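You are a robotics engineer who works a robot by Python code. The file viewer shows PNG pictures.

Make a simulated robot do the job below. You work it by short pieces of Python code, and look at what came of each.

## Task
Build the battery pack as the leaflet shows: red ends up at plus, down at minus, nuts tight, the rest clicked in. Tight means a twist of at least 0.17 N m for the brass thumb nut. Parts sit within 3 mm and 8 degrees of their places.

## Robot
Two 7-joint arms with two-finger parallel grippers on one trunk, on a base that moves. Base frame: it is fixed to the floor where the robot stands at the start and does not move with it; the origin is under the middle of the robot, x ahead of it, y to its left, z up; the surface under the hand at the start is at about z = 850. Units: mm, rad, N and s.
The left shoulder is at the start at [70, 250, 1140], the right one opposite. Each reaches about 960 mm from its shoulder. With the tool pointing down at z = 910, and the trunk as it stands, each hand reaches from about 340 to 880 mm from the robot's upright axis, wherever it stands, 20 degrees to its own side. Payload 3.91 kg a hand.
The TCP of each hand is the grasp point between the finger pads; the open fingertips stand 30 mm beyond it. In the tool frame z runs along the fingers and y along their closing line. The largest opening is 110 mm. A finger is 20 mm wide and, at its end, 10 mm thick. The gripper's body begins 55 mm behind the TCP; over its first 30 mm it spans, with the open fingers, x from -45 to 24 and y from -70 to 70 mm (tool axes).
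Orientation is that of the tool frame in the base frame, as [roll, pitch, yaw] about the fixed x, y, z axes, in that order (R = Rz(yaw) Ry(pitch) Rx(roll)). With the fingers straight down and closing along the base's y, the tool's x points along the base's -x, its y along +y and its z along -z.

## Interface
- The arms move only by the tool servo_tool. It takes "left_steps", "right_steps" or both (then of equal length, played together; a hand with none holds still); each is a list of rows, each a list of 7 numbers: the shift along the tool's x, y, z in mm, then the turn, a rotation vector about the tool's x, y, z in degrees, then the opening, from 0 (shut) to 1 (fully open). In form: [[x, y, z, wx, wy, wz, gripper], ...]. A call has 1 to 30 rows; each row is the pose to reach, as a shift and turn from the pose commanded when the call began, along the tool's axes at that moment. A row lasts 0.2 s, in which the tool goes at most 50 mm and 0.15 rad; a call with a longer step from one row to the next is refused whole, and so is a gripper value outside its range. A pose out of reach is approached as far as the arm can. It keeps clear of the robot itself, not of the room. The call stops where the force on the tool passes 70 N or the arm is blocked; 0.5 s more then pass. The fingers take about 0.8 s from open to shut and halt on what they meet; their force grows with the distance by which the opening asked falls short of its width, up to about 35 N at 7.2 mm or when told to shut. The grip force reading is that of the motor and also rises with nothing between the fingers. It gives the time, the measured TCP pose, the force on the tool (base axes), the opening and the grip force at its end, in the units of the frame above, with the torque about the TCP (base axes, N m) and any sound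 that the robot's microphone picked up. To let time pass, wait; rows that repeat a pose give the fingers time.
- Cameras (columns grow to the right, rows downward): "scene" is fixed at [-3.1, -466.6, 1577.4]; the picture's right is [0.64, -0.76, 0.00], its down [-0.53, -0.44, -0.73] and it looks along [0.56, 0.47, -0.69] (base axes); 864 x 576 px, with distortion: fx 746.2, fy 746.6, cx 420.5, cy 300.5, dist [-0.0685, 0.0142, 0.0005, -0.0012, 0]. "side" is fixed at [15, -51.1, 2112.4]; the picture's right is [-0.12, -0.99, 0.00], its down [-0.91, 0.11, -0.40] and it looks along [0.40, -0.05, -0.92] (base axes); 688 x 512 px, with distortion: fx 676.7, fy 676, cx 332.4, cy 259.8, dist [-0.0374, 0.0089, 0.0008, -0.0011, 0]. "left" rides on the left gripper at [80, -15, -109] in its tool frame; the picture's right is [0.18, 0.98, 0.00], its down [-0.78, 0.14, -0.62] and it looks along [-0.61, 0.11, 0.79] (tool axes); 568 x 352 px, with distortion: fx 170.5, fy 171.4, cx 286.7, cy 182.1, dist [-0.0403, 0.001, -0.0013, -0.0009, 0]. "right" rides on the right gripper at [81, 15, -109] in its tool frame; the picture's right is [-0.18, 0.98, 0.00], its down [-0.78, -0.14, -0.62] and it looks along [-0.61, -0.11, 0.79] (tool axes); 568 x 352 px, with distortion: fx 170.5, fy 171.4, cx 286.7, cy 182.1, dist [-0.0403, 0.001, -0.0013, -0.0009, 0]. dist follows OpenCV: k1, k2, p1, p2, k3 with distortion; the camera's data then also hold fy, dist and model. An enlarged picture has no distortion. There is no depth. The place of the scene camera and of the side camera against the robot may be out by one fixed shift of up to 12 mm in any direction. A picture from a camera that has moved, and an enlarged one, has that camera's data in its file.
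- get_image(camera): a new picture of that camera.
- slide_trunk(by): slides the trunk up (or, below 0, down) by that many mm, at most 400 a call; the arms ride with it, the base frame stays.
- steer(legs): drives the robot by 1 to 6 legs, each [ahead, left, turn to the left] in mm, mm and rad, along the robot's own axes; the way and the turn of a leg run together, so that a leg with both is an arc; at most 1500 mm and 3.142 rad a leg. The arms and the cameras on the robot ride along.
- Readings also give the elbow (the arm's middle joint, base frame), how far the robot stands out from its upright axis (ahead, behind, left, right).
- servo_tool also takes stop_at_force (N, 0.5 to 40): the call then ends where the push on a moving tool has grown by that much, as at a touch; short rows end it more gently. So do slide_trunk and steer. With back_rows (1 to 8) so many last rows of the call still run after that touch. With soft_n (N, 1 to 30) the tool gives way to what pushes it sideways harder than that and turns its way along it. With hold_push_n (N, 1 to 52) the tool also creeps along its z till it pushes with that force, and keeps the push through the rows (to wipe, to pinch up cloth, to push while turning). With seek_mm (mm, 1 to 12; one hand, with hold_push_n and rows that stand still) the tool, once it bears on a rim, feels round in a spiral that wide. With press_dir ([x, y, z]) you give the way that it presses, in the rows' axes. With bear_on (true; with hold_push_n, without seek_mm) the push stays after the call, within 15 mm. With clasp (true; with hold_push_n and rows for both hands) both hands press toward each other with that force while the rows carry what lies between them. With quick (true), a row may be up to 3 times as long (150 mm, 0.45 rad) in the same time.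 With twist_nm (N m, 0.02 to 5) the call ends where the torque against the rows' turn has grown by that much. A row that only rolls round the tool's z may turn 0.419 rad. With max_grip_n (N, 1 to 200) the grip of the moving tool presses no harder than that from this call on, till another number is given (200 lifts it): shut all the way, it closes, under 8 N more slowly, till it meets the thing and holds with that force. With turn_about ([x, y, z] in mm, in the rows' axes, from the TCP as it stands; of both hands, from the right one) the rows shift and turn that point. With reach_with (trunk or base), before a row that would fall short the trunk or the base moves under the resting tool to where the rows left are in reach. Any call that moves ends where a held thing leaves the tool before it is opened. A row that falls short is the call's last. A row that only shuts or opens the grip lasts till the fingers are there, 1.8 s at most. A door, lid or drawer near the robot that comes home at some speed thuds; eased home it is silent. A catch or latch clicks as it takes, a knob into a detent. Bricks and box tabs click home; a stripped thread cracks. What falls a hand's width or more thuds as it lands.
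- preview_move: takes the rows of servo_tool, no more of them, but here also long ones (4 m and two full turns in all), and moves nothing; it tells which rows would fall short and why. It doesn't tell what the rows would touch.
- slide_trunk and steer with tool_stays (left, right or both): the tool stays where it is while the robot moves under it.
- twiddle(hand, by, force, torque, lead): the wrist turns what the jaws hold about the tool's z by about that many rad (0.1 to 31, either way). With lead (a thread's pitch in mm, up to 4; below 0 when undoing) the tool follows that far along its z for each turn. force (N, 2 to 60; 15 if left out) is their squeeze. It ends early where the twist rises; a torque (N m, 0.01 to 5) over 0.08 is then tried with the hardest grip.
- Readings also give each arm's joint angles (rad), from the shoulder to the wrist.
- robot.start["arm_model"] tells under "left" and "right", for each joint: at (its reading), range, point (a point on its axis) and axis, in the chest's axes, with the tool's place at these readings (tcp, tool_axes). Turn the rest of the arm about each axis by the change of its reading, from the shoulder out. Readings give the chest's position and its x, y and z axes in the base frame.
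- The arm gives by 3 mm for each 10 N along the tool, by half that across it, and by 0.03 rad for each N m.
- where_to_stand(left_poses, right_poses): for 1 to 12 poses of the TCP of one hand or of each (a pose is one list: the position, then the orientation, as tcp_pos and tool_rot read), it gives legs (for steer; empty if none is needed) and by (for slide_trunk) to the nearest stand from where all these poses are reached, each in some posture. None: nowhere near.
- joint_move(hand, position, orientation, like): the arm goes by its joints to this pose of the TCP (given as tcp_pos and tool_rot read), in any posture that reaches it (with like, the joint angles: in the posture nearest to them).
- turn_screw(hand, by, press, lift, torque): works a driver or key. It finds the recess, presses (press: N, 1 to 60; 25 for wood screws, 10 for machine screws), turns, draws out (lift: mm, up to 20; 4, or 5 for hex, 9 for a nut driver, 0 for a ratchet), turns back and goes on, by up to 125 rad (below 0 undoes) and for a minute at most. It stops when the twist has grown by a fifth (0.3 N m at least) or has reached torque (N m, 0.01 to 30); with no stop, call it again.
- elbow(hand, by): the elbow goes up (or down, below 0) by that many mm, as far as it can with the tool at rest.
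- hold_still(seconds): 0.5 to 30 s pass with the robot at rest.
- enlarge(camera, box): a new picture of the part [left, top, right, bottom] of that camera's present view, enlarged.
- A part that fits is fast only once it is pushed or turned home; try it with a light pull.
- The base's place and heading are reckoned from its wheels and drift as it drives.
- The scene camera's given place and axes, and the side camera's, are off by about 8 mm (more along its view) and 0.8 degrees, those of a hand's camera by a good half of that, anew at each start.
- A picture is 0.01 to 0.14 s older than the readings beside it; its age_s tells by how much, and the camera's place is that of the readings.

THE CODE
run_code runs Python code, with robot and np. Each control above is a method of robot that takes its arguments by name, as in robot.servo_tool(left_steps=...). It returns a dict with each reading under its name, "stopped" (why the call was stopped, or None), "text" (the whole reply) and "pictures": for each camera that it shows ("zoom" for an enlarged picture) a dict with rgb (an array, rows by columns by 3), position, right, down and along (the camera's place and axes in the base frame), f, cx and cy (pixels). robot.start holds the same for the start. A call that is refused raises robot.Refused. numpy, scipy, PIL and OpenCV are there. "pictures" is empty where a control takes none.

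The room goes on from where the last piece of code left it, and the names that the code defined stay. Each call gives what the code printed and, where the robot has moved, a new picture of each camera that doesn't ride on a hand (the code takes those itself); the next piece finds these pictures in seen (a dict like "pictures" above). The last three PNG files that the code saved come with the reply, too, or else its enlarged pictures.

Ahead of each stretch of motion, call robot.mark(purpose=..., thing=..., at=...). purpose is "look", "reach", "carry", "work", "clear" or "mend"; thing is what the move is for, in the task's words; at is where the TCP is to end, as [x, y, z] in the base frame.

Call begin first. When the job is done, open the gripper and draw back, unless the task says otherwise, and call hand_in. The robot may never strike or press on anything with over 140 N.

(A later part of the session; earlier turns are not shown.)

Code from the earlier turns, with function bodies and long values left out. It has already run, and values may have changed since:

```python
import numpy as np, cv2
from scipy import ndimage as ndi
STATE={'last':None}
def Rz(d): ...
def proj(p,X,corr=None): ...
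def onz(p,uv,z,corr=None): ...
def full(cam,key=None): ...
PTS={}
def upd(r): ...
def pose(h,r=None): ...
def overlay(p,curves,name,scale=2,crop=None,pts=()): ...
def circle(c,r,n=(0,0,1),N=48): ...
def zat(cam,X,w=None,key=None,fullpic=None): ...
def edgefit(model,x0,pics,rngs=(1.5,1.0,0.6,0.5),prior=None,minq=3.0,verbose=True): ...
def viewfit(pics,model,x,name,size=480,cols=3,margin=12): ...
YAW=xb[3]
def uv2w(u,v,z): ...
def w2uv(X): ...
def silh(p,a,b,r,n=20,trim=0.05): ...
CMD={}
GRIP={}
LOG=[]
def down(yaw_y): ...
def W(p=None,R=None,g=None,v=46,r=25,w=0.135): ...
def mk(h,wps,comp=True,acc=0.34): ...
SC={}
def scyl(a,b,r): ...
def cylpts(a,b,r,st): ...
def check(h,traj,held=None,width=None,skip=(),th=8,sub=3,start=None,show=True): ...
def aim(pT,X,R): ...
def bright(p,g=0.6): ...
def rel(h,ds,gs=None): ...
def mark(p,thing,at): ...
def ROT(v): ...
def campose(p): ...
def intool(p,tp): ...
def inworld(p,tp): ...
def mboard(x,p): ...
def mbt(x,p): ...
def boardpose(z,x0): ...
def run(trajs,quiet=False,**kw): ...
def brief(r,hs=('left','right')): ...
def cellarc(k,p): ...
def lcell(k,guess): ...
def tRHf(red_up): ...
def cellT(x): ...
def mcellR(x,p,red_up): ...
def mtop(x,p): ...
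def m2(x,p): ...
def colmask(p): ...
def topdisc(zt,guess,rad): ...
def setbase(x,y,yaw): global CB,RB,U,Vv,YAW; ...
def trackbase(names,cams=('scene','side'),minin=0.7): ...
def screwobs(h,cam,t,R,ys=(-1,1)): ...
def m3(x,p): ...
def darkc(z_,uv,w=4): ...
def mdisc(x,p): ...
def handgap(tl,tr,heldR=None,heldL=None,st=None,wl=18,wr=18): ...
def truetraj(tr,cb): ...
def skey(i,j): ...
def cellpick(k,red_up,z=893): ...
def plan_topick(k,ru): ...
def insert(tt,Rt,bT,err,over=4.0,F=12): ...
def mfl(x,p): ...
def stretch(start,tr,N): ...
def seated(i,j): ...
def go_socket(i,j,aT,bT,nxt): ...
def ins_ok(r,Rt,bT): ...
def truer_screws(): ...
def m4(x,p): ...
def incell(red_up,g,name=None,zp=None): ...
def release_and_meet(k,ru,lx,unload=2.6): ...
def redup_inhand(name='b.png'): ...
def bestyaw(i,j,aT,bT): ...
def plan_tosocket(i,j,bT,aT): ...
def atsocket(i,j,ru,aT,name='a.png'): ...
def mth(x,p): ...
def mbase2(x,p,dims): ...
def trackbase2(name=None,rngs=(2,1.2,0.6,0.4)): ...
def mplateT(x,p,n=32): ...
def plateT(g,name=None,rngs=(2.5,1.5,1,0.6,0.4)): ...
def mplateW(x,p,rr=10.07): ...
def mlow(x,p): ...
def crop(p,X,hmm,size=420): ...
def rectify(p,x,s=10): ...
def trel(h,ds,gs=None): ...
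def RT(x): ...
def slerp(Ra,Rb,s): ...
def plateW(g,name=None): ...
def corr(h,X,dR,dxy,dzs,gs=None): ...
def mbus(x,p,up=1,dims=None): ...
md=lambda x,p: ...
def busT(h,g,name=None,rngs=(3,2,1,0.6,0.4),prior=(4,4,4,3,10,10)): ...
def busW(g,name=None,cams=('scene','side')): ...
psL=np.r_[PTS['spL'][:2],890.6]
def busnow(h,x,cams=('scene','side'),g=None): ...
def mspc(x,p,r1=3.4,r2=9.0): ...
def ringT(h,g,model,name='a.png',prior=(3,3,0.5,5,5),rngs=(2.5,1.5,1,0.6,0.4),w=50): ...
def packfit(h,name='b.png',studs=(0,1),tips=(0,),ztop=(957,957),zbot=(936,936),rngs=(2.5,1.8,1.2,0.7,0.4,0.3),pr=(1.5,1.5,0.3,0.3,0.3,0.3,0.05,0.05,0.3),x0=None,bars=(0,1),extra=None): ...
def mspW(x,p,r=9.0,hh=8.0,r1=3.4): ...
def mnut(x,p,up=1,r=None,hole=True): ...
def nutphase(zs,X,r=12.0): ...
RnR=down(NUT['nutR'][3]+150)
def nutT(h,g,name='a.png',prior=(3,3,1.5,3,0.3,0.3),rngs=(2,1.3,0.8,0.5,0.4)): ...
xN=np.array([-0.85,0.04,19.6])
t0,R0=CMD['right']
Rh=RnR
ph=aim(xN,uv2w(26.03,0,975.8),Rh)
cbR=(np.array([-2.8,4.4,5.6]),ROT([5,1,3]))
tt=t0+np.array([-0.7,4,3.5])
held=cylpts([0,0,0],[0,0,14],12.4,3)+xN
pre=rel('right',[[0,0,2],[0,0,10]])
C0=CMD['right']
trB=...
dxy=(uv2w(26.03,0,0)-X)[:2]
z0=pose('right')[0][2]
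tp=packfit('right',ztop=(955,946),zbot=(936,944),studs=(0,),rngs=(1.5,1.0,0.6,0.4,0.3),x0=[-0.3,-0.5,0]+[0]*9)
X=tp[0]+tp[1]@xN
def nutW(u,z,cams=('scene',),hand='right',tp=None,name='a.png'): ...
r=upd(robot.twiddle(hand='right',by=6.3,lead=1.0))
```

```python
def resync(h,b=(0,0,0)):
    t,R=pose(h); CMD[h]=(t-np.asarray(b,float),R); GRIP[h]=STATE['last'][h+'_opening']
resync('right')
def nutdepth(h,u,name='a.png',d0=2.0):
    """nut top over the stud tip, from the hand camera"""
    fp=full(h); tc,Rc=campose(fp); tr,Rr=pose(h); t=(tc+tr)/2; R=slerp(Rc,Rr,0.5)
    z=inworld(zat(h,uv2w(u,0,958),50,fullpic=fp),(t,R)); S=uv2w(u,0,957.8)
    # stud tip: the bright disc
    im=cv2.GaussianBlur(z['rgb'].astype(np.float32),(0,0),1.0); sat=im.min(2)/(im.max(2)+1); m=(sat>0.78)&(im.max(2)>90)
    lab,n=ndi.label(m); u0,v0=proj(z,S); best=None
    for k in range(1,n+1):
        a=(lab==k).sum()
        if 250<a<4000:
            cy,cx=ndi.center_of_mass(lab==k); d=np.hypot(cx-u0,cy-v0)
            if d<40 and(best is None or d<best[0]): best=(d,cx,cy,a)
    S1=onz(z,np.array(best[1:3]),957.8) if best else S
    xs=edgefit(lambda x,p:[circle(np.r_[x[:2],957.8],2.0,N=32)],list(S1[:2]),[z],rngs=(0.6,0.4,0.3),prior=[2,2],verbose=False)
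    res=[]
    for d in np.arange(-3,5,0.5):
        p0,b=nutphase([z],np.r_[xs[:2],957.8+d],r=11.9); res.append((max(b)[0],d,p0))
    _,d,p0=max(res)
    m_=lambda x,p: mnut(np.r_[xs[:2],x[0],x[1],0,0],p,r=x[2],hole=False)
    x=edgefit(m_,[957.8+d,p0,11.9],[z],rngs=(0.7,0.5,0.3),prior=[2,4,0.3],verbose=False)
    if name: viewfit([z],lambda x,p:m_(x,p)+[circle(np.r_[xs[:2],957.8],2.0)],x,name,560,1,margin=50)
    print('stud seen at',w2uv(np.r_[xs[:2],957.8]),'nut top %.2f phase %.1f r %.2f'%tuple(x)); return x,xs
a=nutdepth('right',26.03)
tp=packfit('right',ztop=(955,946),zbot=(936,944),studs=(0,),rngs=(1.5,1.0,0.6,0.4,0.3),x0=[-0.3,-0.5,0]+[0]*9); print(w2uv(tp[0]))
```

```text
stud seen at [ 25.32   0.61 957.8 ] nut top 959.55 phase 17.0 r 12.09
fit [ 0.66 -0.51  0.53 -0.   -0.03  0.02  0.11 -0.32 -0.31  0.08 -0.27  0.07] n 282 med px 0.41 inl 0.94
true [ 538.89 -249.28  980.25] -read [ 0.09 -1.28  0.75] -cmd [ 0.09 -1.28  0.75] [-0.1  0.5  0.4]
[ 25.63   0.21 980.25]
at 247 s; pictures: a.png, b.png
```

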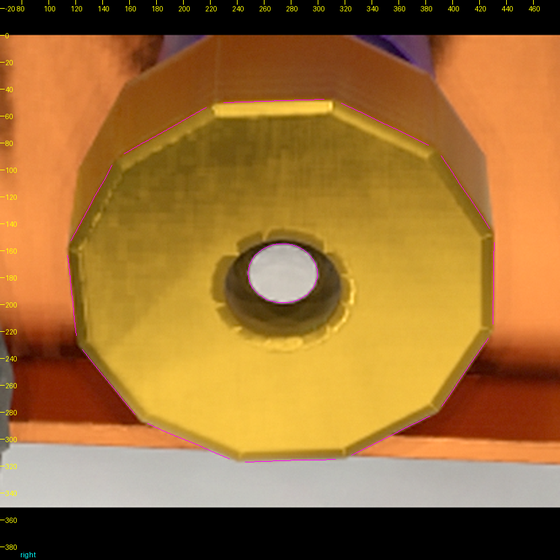

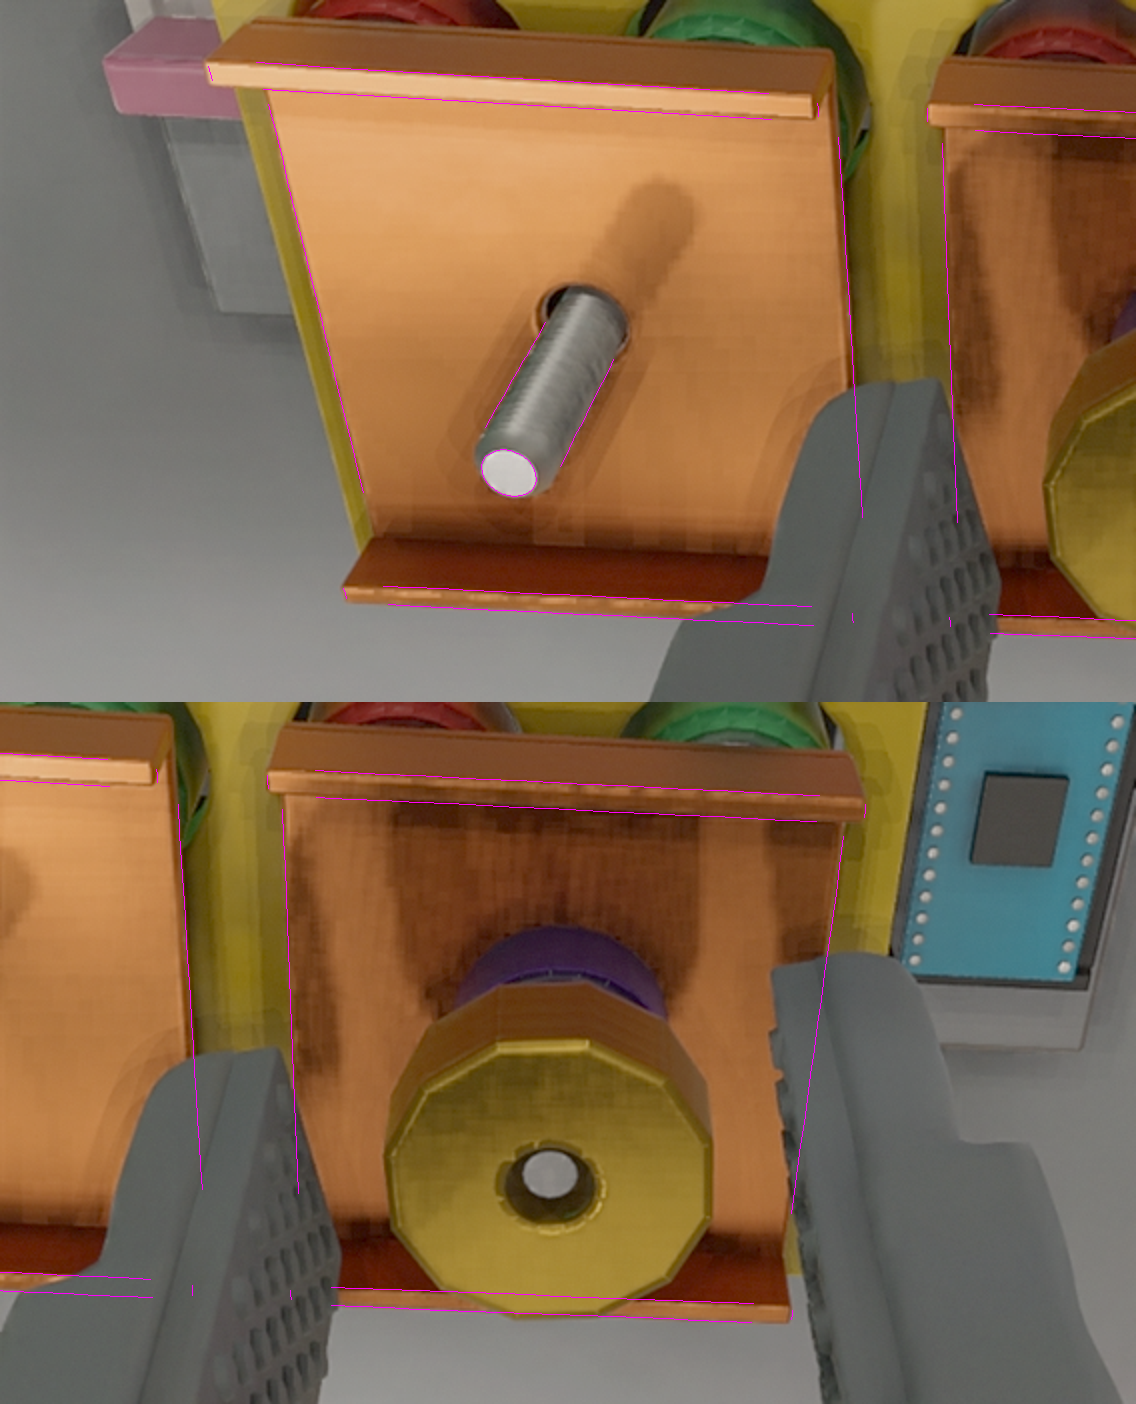

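```python
mark('work','brass thumb nut',pose('right')[0]-[0,0,3.5])
r=upd(robot.twiddle(hand='right',by=26,lead=1.0)); LOG.append(r['text']); resync('right')
print('\n'.join(l for l in r['text'].split('\n') if not l.startswith('left')))
a=nutdepth('right',26.03)
```

```text
time: 308.4
right_tcp_pos: [539.5, -249.5, 975.6]
right_tool_rot: [-3.136, -0.009, 1.294]
right_wrist_force: [-0.1, -0.1, -0.3]
right_mean force: [-0.29, -0.07, -0.49]
right_ft_torque: [-0.03, -0.01, -0.01]
right_opening: 35.6
right_grasp_force: 0.0
right_joint angles: [-0.74, 2.557, 0.524, 1.946, 2.136, -0.948, 2.656]
right_elbow: [315.5, -460.5, 1372.2]
trunk travel left (down, up): [-572.0, 368.0]
robot x, y, heading: [1.3, -0.7, -0.002]
stands out: [653.0, 290.0, 411.0, 548.0]
chest position: [5.1, -0.6, 1135.5]
chest axes: [[1.0, 0.0, -0.0042], [0.0, 1.0, 0.0008], [0.0042, -0.0008, 1.0]]
fingers rolled: 19.024
strokes: 7
stud seen at [ 25.03  -0.07 957.8 ] nut top 956.52 phase 7.3 r 12.13
at 308 s; pictures: scene, side, a.png
```

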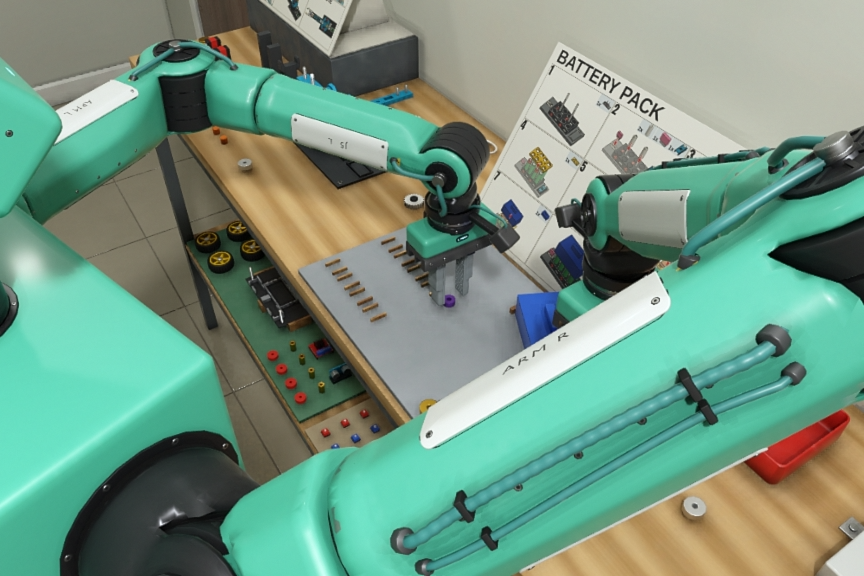

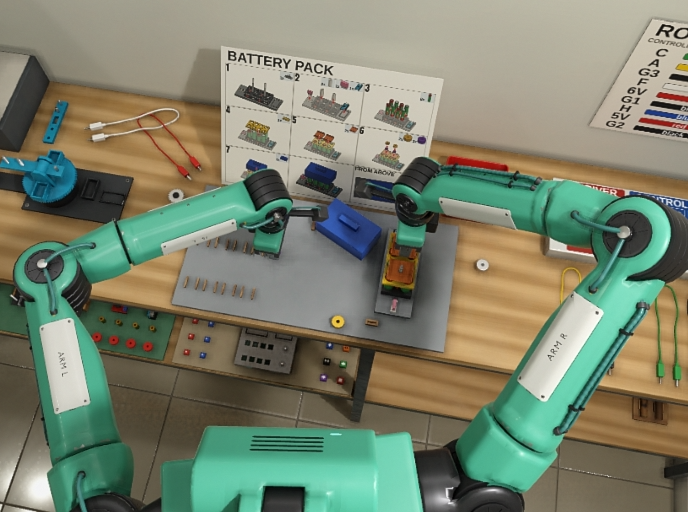

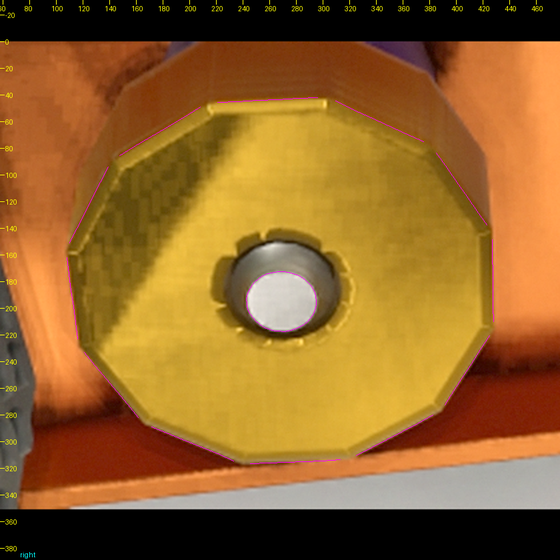

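```python
r=upd(robot.twiddle(hand='right',by=6,lead=1.0)); LOG.append(r['text']); resync('right')
print('\n'.join(l for l in r['text'].split('\n') if not l.startswith('left')))
a=nutdepth('right',26.03)
tp=packfit('right',ztop=(955,946),zbot=(936,944),studs=(0,),rngs=(1.5,1.0,0.6,0.4,0.3),x0=[0,-0.5,0]+[0]*9); print(w2uv(tp[0]))
```

```text
time: 338.6
right_tcp_pos: [540.4, -250.7, 974.3]
right_tool_rot: [3.13, 0.009, -1.711]
right_wrist_force: [-1.4, -0.1, -0.4]
right_mean force: [-0.39, -0.14, -0.01]
right_ft_torque: [0.0, 0.01, 0.01]
right_opening: 36.5
right_grasp_force: 0.0
right_joint angles: [-0.942, 2.363, 0.838, 1.944, 1.915, -1.183, -0.496]
right_elbow: [319.2, -518.3, 1297.5]
trunk travel left (down, up): [-571.0, 369.0]
robot x, y, heading: [1.3, -0.7, -0.002]
stands out: [653.0, 290.0, 411.0, 607.0]
chest position: [5.1, -0.8, 1135.5]
chest axes: [[1.0, 0.0, -0.0042], [0.0, 1.0, 0.0009], [0.0042, -0.0009, 1.0]]
fingers rolled: 0.908
strokes: 4
stopped: it turns too hard, or the strokes slip, at about 0.46 N m
stud seen at [ 25.76   0.53 957.8 ] nut top 955.91 phase 0.8 r 11.81
fit [ 0.11 -0.61 -0.06  0.01  0.04  0.05 -0.08 -0.17 -0.52  0.01 -0.09  0.04] n 277 med px 0.28 inl 0.94
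true [ 539.77 -251.23  974.83] -read [-0.63 -0.53  0.53] -cmd [-0.63 -0.53  0.53] [ 0.8 -1.4  0.2]
[ 27.06  -1.38 974.83]
at 339 s; pictures: scene, side, a.png, b.png
```

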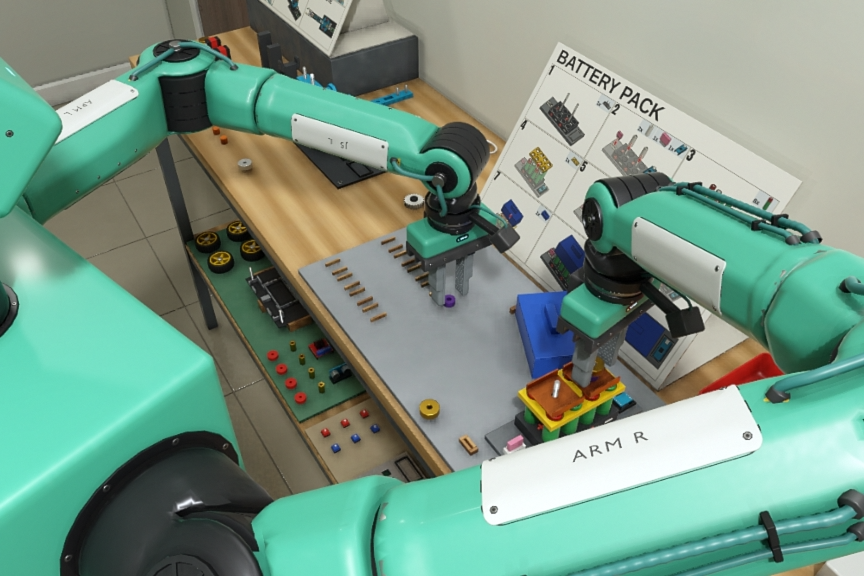

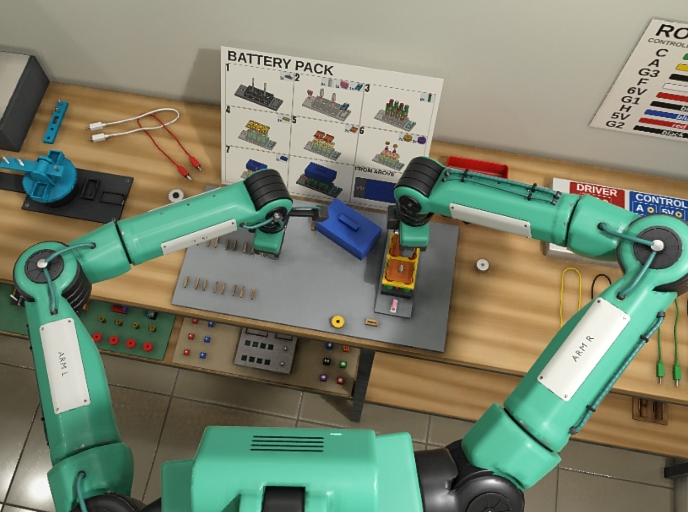

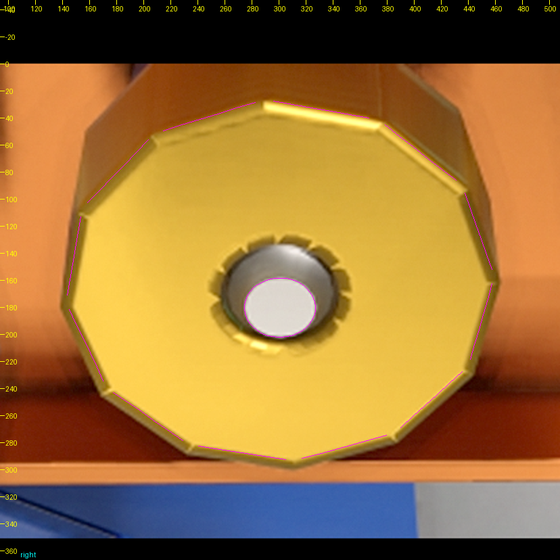

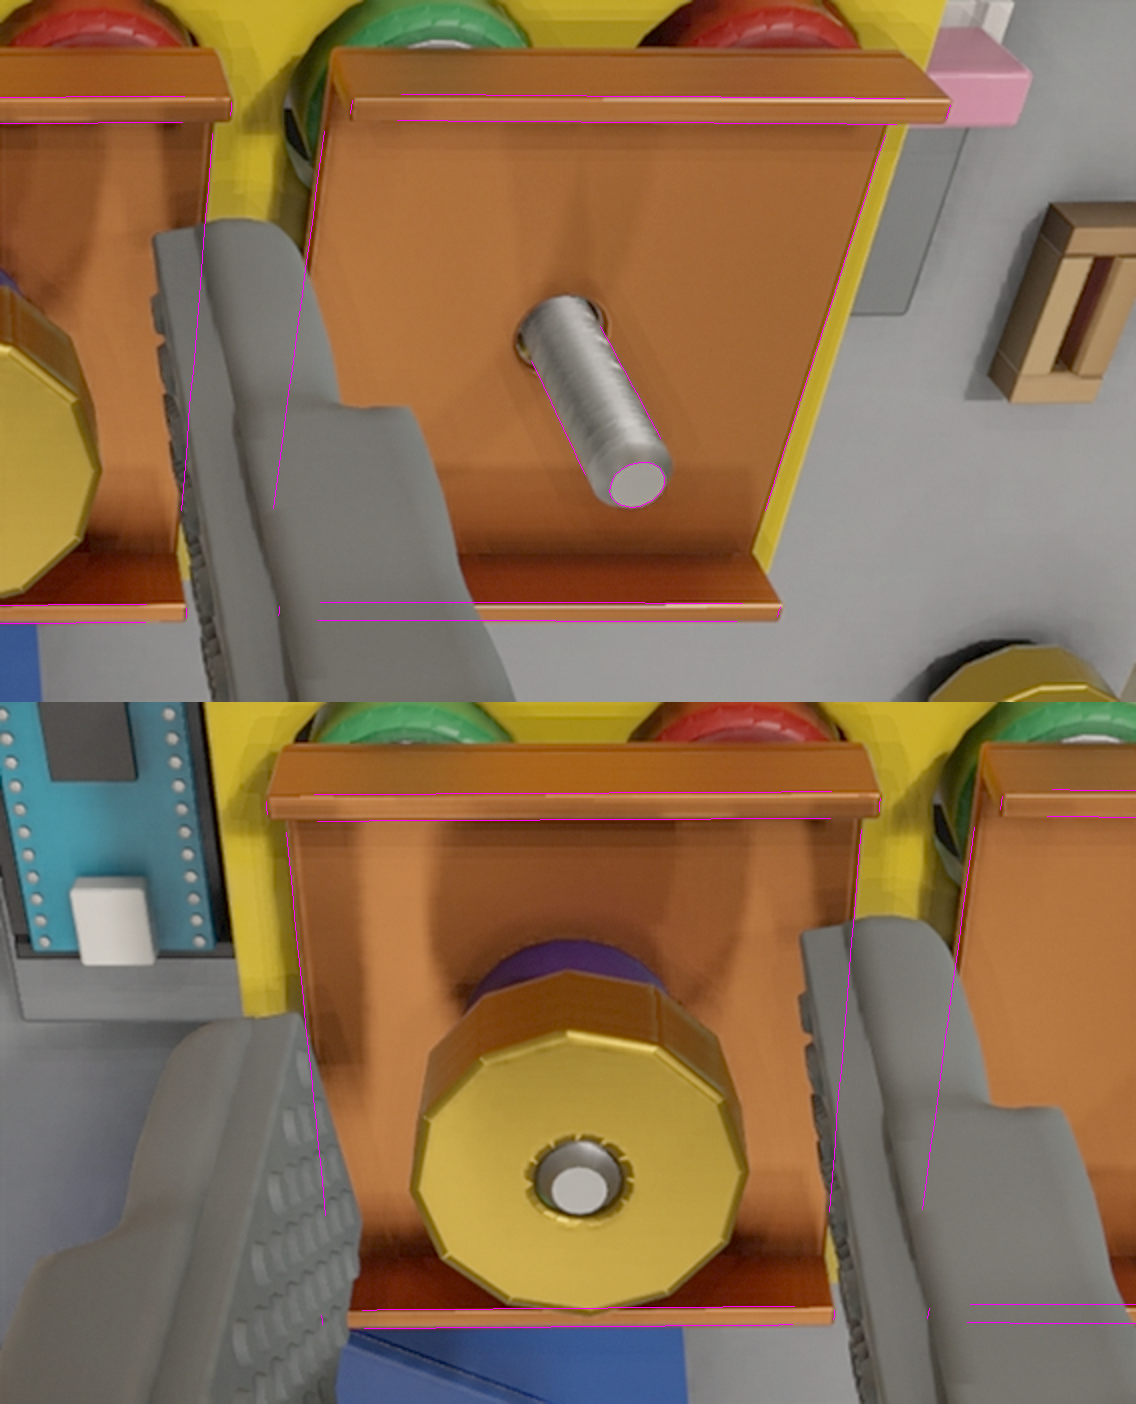

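```python
print([l for l in LOG[-1].split('\n') if 'heard' in l or 'sound' in l])
SC['nutR']=scyl(uv2w(26.03,0,942.4),uv2w(26.03,0,956.4),12.4)
t,R=pose('left'); g=np.r_[(PTS['spL']-t)@R,0,0]; print(g); xS=ringT('left',g,mspc,prior=(3,3,0.05,1,1))
t0,R0=CMD['right']; parkR=np.array([550,-455,1012.])
trB=mk('right',[W(t0+[0,0,34],R0,None,v=22,r=12),W(parkR,R0,None,v=44)],comp=(np.zeros(3),np.eye(3)))
print(len(trB)); check('right',trB,start=(t0,R0,36))
```

```text
[]
[-0.67  1.8  37.13  0.    0.  ]
fit [-1.38  0.85 37.1  -0.01 -0.31] n 74 med px 0.53 inl 0.81
9
clear right 9 rows: [((3.9, 0), ('fing', 'busR')), ((4.6, 0), ('fing', 'nutR')), ((4.8, 0), ('fing', 'busL'))]
at 339 s; pictures: a.png
```

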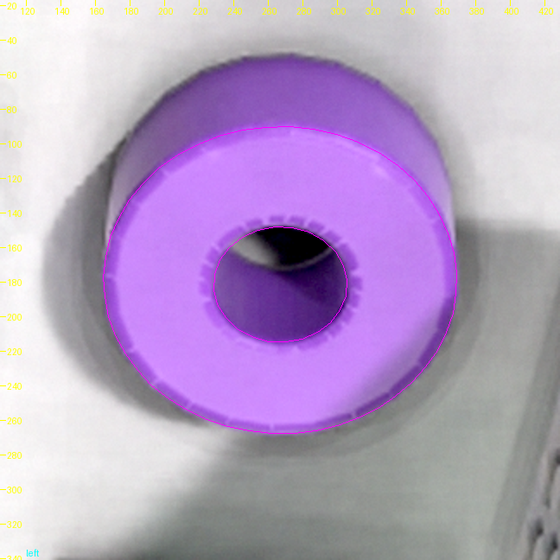

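```python
trA=trel('left',[[0,0,0],[0,0,0],[-0.5,0.4,3],[-0.9,0.8,8],[-1,0.8,11.5],[-1,0.8,13.2],[-1,0.8,13.2],[-1,0.8,13.2],[-1,0.8,13.2],[-1,0.8,13.2]],[28]*6+[28,0,0,0])[1:]
mark('reach','second spacer',psL)
r=run({'left':trA,'right':trB},max_grip_n=15)
if not r['stopped']:
    t,R=pose('left'); g=np.r_[(PTS['spL']-t)@R,0,0]; print(g); g[1]=0
    xS=ringT('left',g,mspc,prior=(3,3,0.3,1,1)); trackbase2('b.png')
```

```text
left t [589.9  -3.  891.9] bias [-1.34 -1.32  1.8 ] [ 5.3  2.8 -4.5] F [0.1, -0.2, -1.1] T [-0.01, -0.01, -0.02] op 17.1 gf 11.9 q [ 1.5  0.3 -1.7  1.6 -1.6  1.5 -0.6]
right t [ 547.3 -456.9 1009.5] bias [-2.7 -1.9 -2.5] [ 2.  -0.3  0. ] F [0.3, 0.4, 0.2] T [-0.01, -0.02, -0.01] op 36.5 gf 0.1 q [-0.8  2.   0.7  1.8  1.9 -1.4 -1. ]
t=340.8 []
[-1.61 -1.48 24.32  0.    0.  ]
fit [-1.7   0.61 25.74 -0.01  0.09] n 65 med px 0.87 inl 0.62
fit [ 514.75 -241.68  -17.92] n 243 med px 0.28 inl 1.0
base moved [ 0.32 -0.05 -0.07]
at 341 s; pictures: scene, side, a.png, b.png
```

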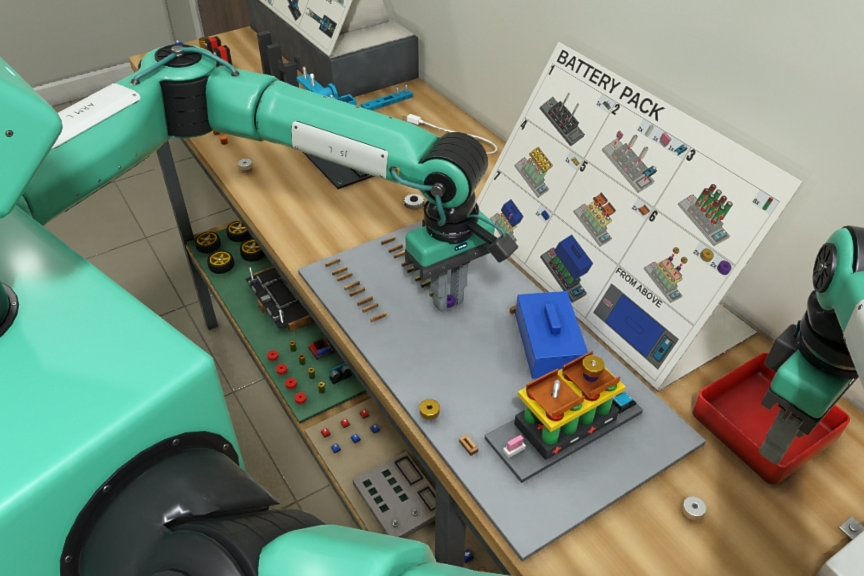

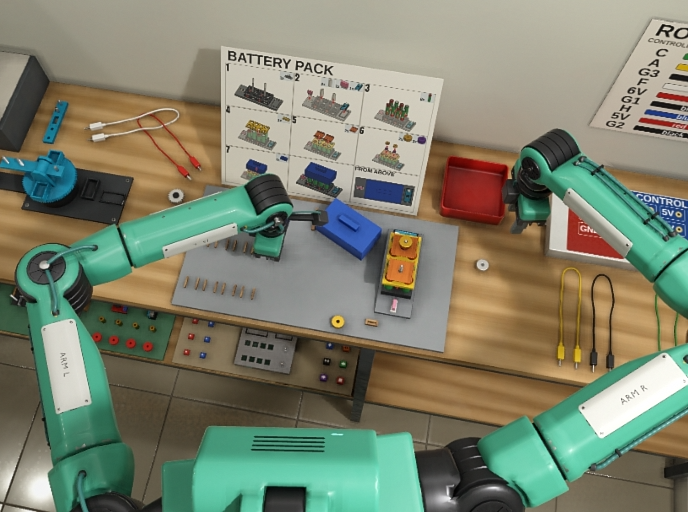

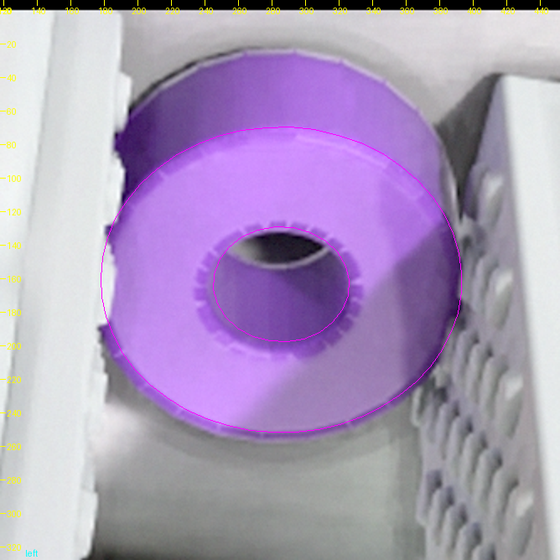

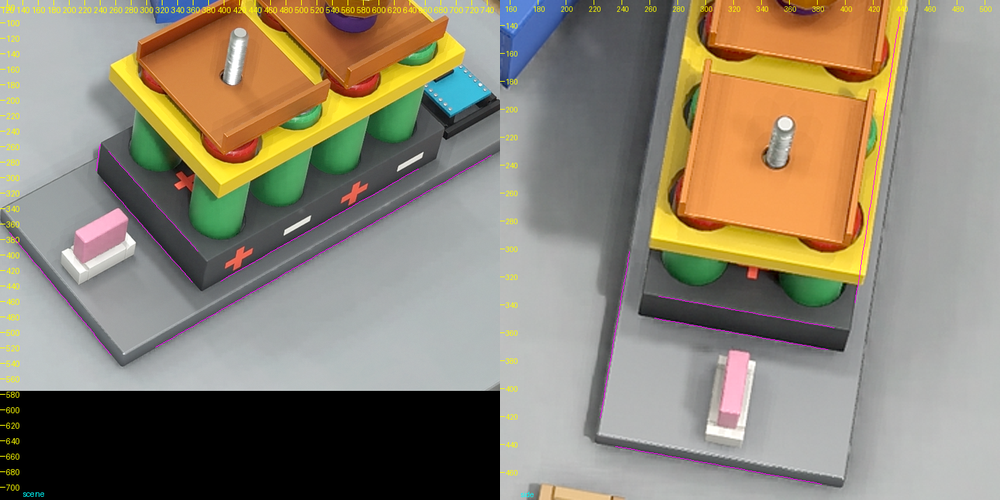

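```python
mark('carry','second spacer',uv2w(-26,0,967))
r=run({'left':rel('left',[[0,0,0.3],[0,0,2],[0,0,6],[0,0,12]])})
if not r['stopped']:
    xS2=ringT('left',[-1.5,0.3,24.8,0,0],mspc,prior=(3,3,2,30,30))
    t,R=pose('left'); X=t+R@xS2[:3]; zs=[zat('scene',X)]
    overlay(bright(zs[0]),mspW(X,zs[0]),'b.png',scale=3,crop=(340,200,540,400))
```

```text
left t [591.3  -0.6 903.4] bias [0.06 1.08 1.3 ] [ 3.7  1.2 -4.5] F [-0.2, -0.2, 0.1] T [-0.01, -0.02, 0.01] op 17.0 gf 13.7 q [ 1.6  0.3 -1.7  1.6 -1.6  1.5 -0.6]
t=342.1 []
fit [ -0.18   0.17  22.81  16.86 -32.21] n 69 med px 0.63 inl 0.81
at 342 s; pictures: scene, side, a.png, b.png
```

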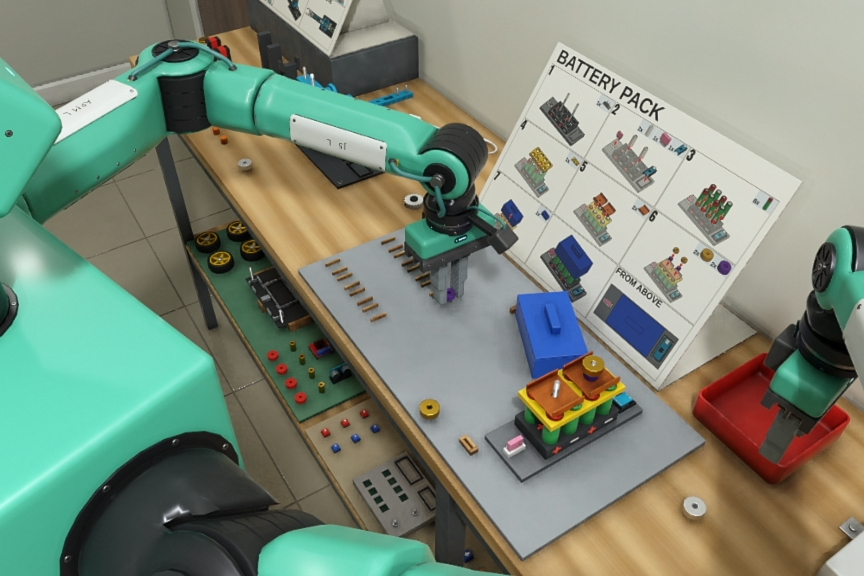

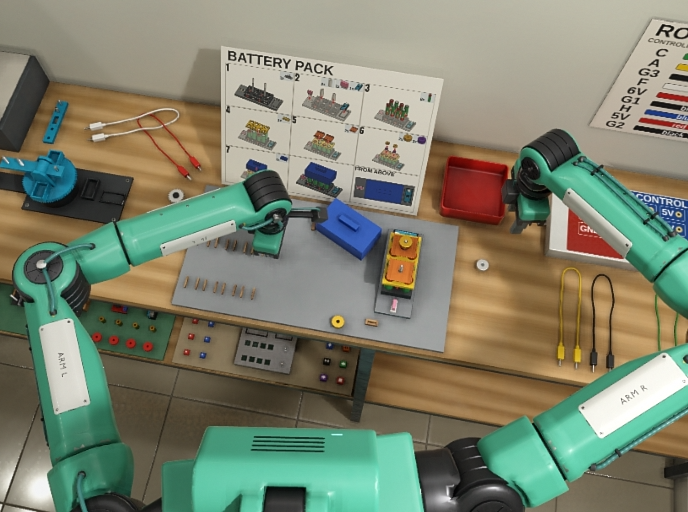

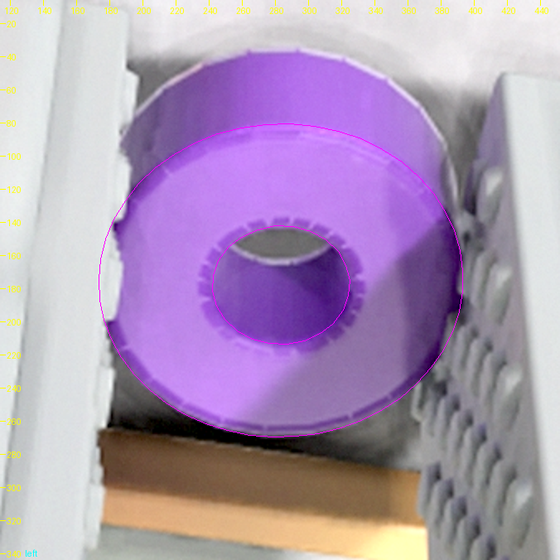

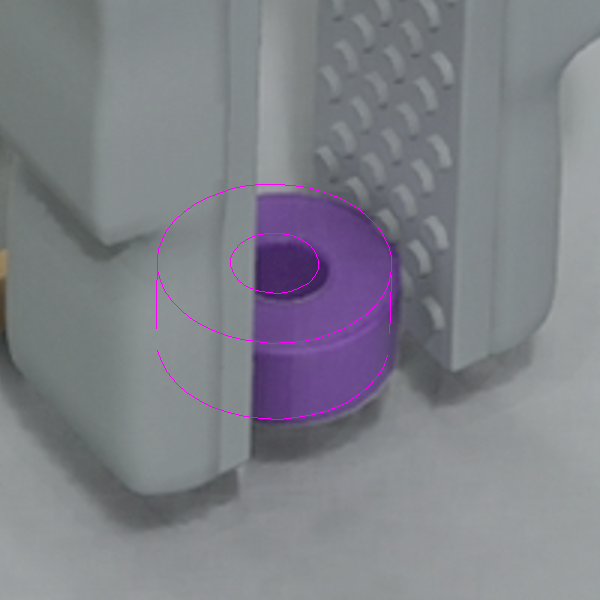

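```python
SC.pop('spL',None); xS2=np.array([-0.75,0.2,23.8,0,0]); t0,R0=CMD['left']
Rh=down(YAW+180); ph=aim(xS2[:3],uv2w(-26.03,0,970),Rh)
cbL=(np.array([0,-0.5,0.5]),ROT([2,0,-3])); tt=t0+[0,1,1]
held=cylpts([0,0,0],[0,0,8],9,3)+xS2[:3]
trA=mk('left',[W(tt+[-5,-10,45],Rh,None,v=26,r=25),W(np.r_[tt[:2]*0.45+ph[:2]*0.55,1004],Rh,None,v=40,r=40),W(ph+[0,0,11],Rh,None,v=36,r=10),W(ph,Rh,None,v=10)],comp=cbL)
print(len(trA)); check('left',truetraj(trA,cbL),held=held,width=17,start=(tt,R0,0))
print(handgap(trA,[(CMD['right'][0],CMD['right'][1],36)]*len(trA)))
r=run({'left':trA})
if not r['stopped']:
    xS3=ringT('left',xS2,mspc,prior=(3,3,0.1,5,5),name=None)
    tp=packfit('left',ztop=(946,955),studs=(0,),tips=(1,),rngs=(1.5,1.0,0.6,0.4,0.3)); X=tp[0]+tp[1]@xS3[:3]; print(w2uv(X))
    zs=[zat('scene',X)]
    overlay(bright(zs[0]),mspW(X,zs[0])+silh(zs[0],uv2w(-26.03,0,936),uv2w(-26.03,0,957),3),'a.png',scale=3,crop=(340,200,540,400))
```

```text
12
clear left 12 rows: [((4.1, 11), ('held', 'stud1'))]
hand gap [150, 150, 150, 150, 150, 150, 150, 147, 117, 86, 65, 57, 57]
57.2529953340783
left t [ 488.2 -235.9  992.9] bias [-1.75 -1.95 -0.4 ] [ 4.7  1.9 -3.4] F [0.2, -0.3, 0.6] T [0.01, 0.02, -0.04] op 17.0 gf 13.7 q [ 1.7 -0.2 -1.6  1.3 -1.5  1.6 -0.3]
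t=345.0 []
fit [-0.45  0.19 23.12  6.52  1.38] n 72 med px 0.59 inl 0.74
fit [ 0.79 -0.01 -0.11 -0.04  0.02  0.06 -0.26  0.02 -0.45  0.58 -0.01 -0.09] n 221 med px 0.29 inl 0.91
true [ 488.81 -237.27  993.22] -read [ 0.61 -1.37  0.32] -cmd [-1.14 -3.32 -0.08] [ 3.   1.1 -3.7]
[-26.27  -3.32 970.1 ]
at 345 s; pictures: scene, side, b.png, a.png
```

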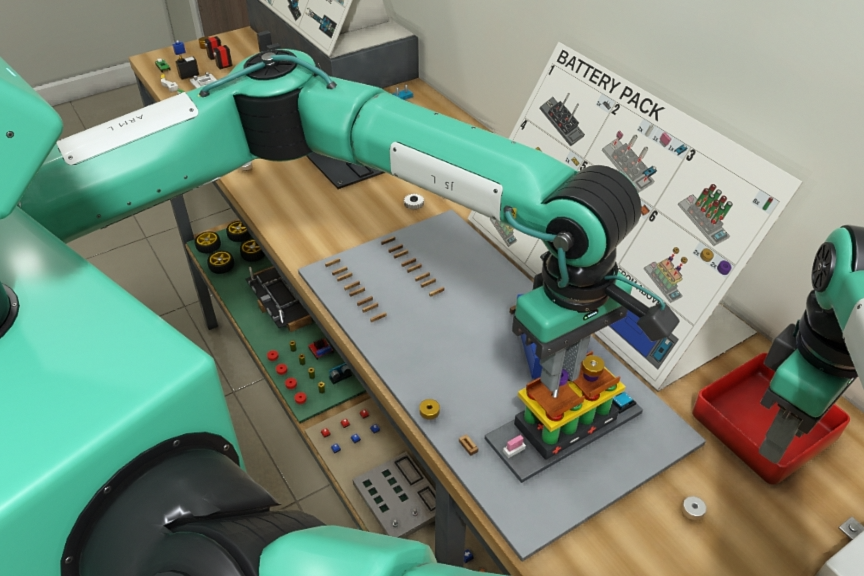

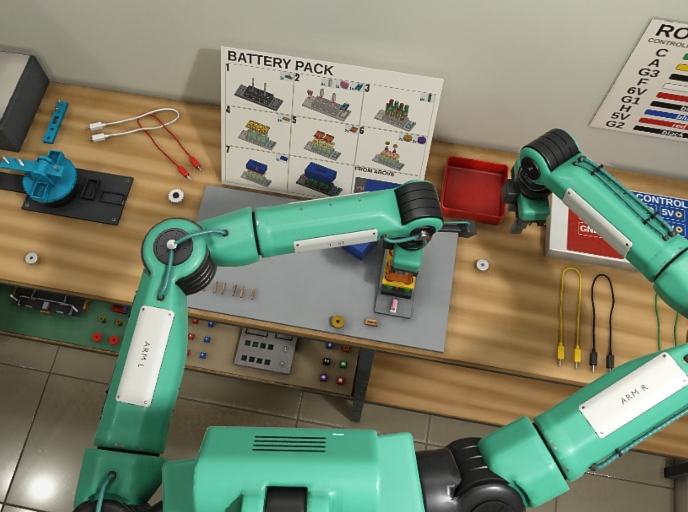

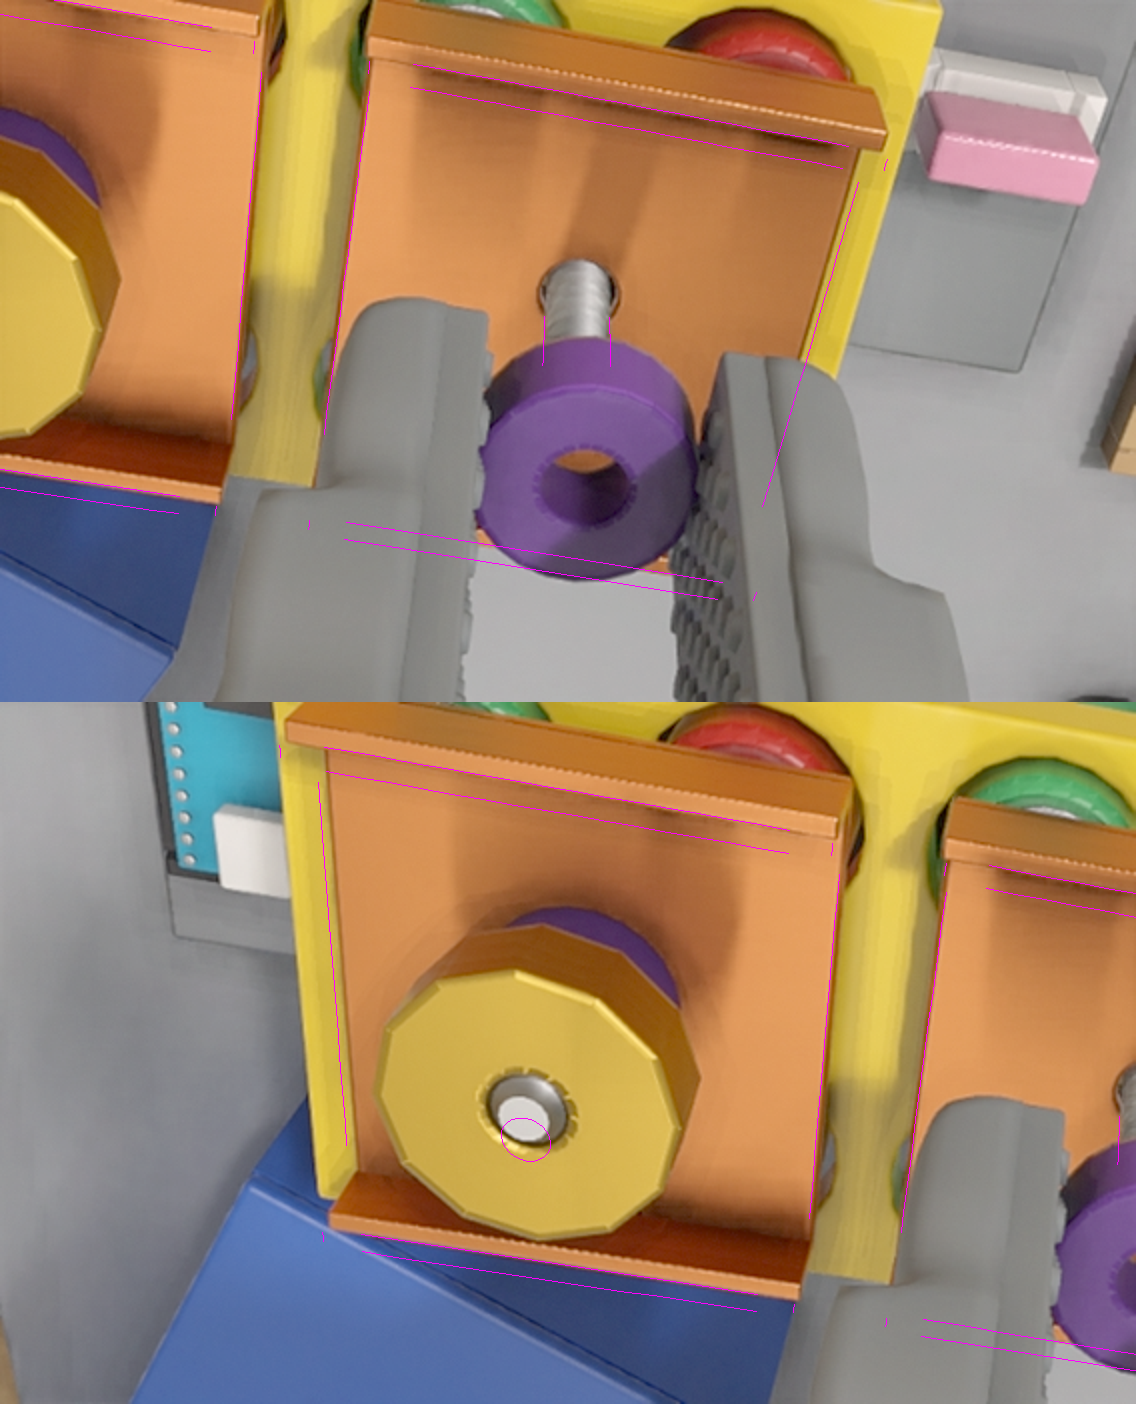

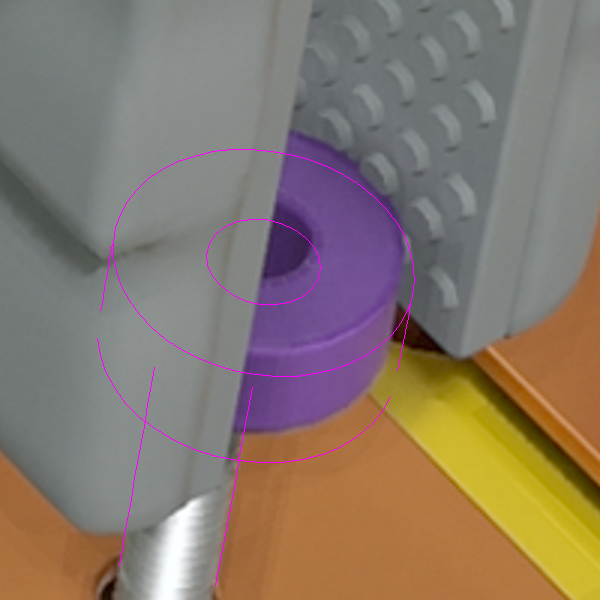

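```python
def tipshift(h,u):
    """shift of the tool that puts this stud's bright tip where it is seen"""
    fp=full(h); tc,Rc=campose(fp); tr,Rr=pose(h); t=(tc+tr)/2; R=slerp(Rc,Rr,0.5)
    S=uv2w(u,0,957.8); z=inworld(zat(h,S,60,fullpic=fp),(t,R))
    im=cv2.GaussianBlur(z['rgb'].astype(np.float32),(0,0),1.0); sat=im.min(2)/(im.max(2)+1); mx=im.max(2); u0,v0=proj(z,S)
    yy,xx=np.mgrid[:im.shape[0],:im.shape[1]]; near=np.hypot(xx-u0,yy-v0)<50
    lv=np.percentile(mx[near&(sat>0.8)],75)*0.88; lab,n=ndi.label(ndi.binary_opening((sat>0.8)&(mx>lv)&near,iterations=3))
    k=1+np.argmax([(lab==k).sum() for k in range(1,n+1)]); cy,cx=ndi.center_of_mass(lab==k)
    return S-onz(z,np.array([cx,cy]),957.8)
d=tipshift('left',26.03); print(d)
tp=packfit('left',ztop=(946,955),studs=(0,),tips=(1,),rngs=(0.8,0.6,0.4,0.3),x0=list(d)+[0]*9); X=tp[0]+tp[1]@xS3[:3]; print(w2uv(X))
overlay(bright(zs[0]),mspW(X,zs[0])+silh(zs[0],uv2w(-26.03,0,936),uv2w(-26.03,0,957),3),'a.png',scale=3,crop=(340,200,540,400))
```

```text
[ 1.13  1.79 -0.  ]
fit [ 0.96  1.55  0.56 -0.02  0.01 -0.06 -0.52 -0.05 -0.09  0.28  0.03  0.03] n 294 med px 0.36 inl 0.9
true [ 488.98 -235.71  993.89] -read [0.78 0.19 0.99] -cmd [-0.97 -1.76  0.59] [ 3.   1.1 -3.9]
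[-26.58  -1.79 970.76]
at 345 s; pictures: b.png, a.png
```

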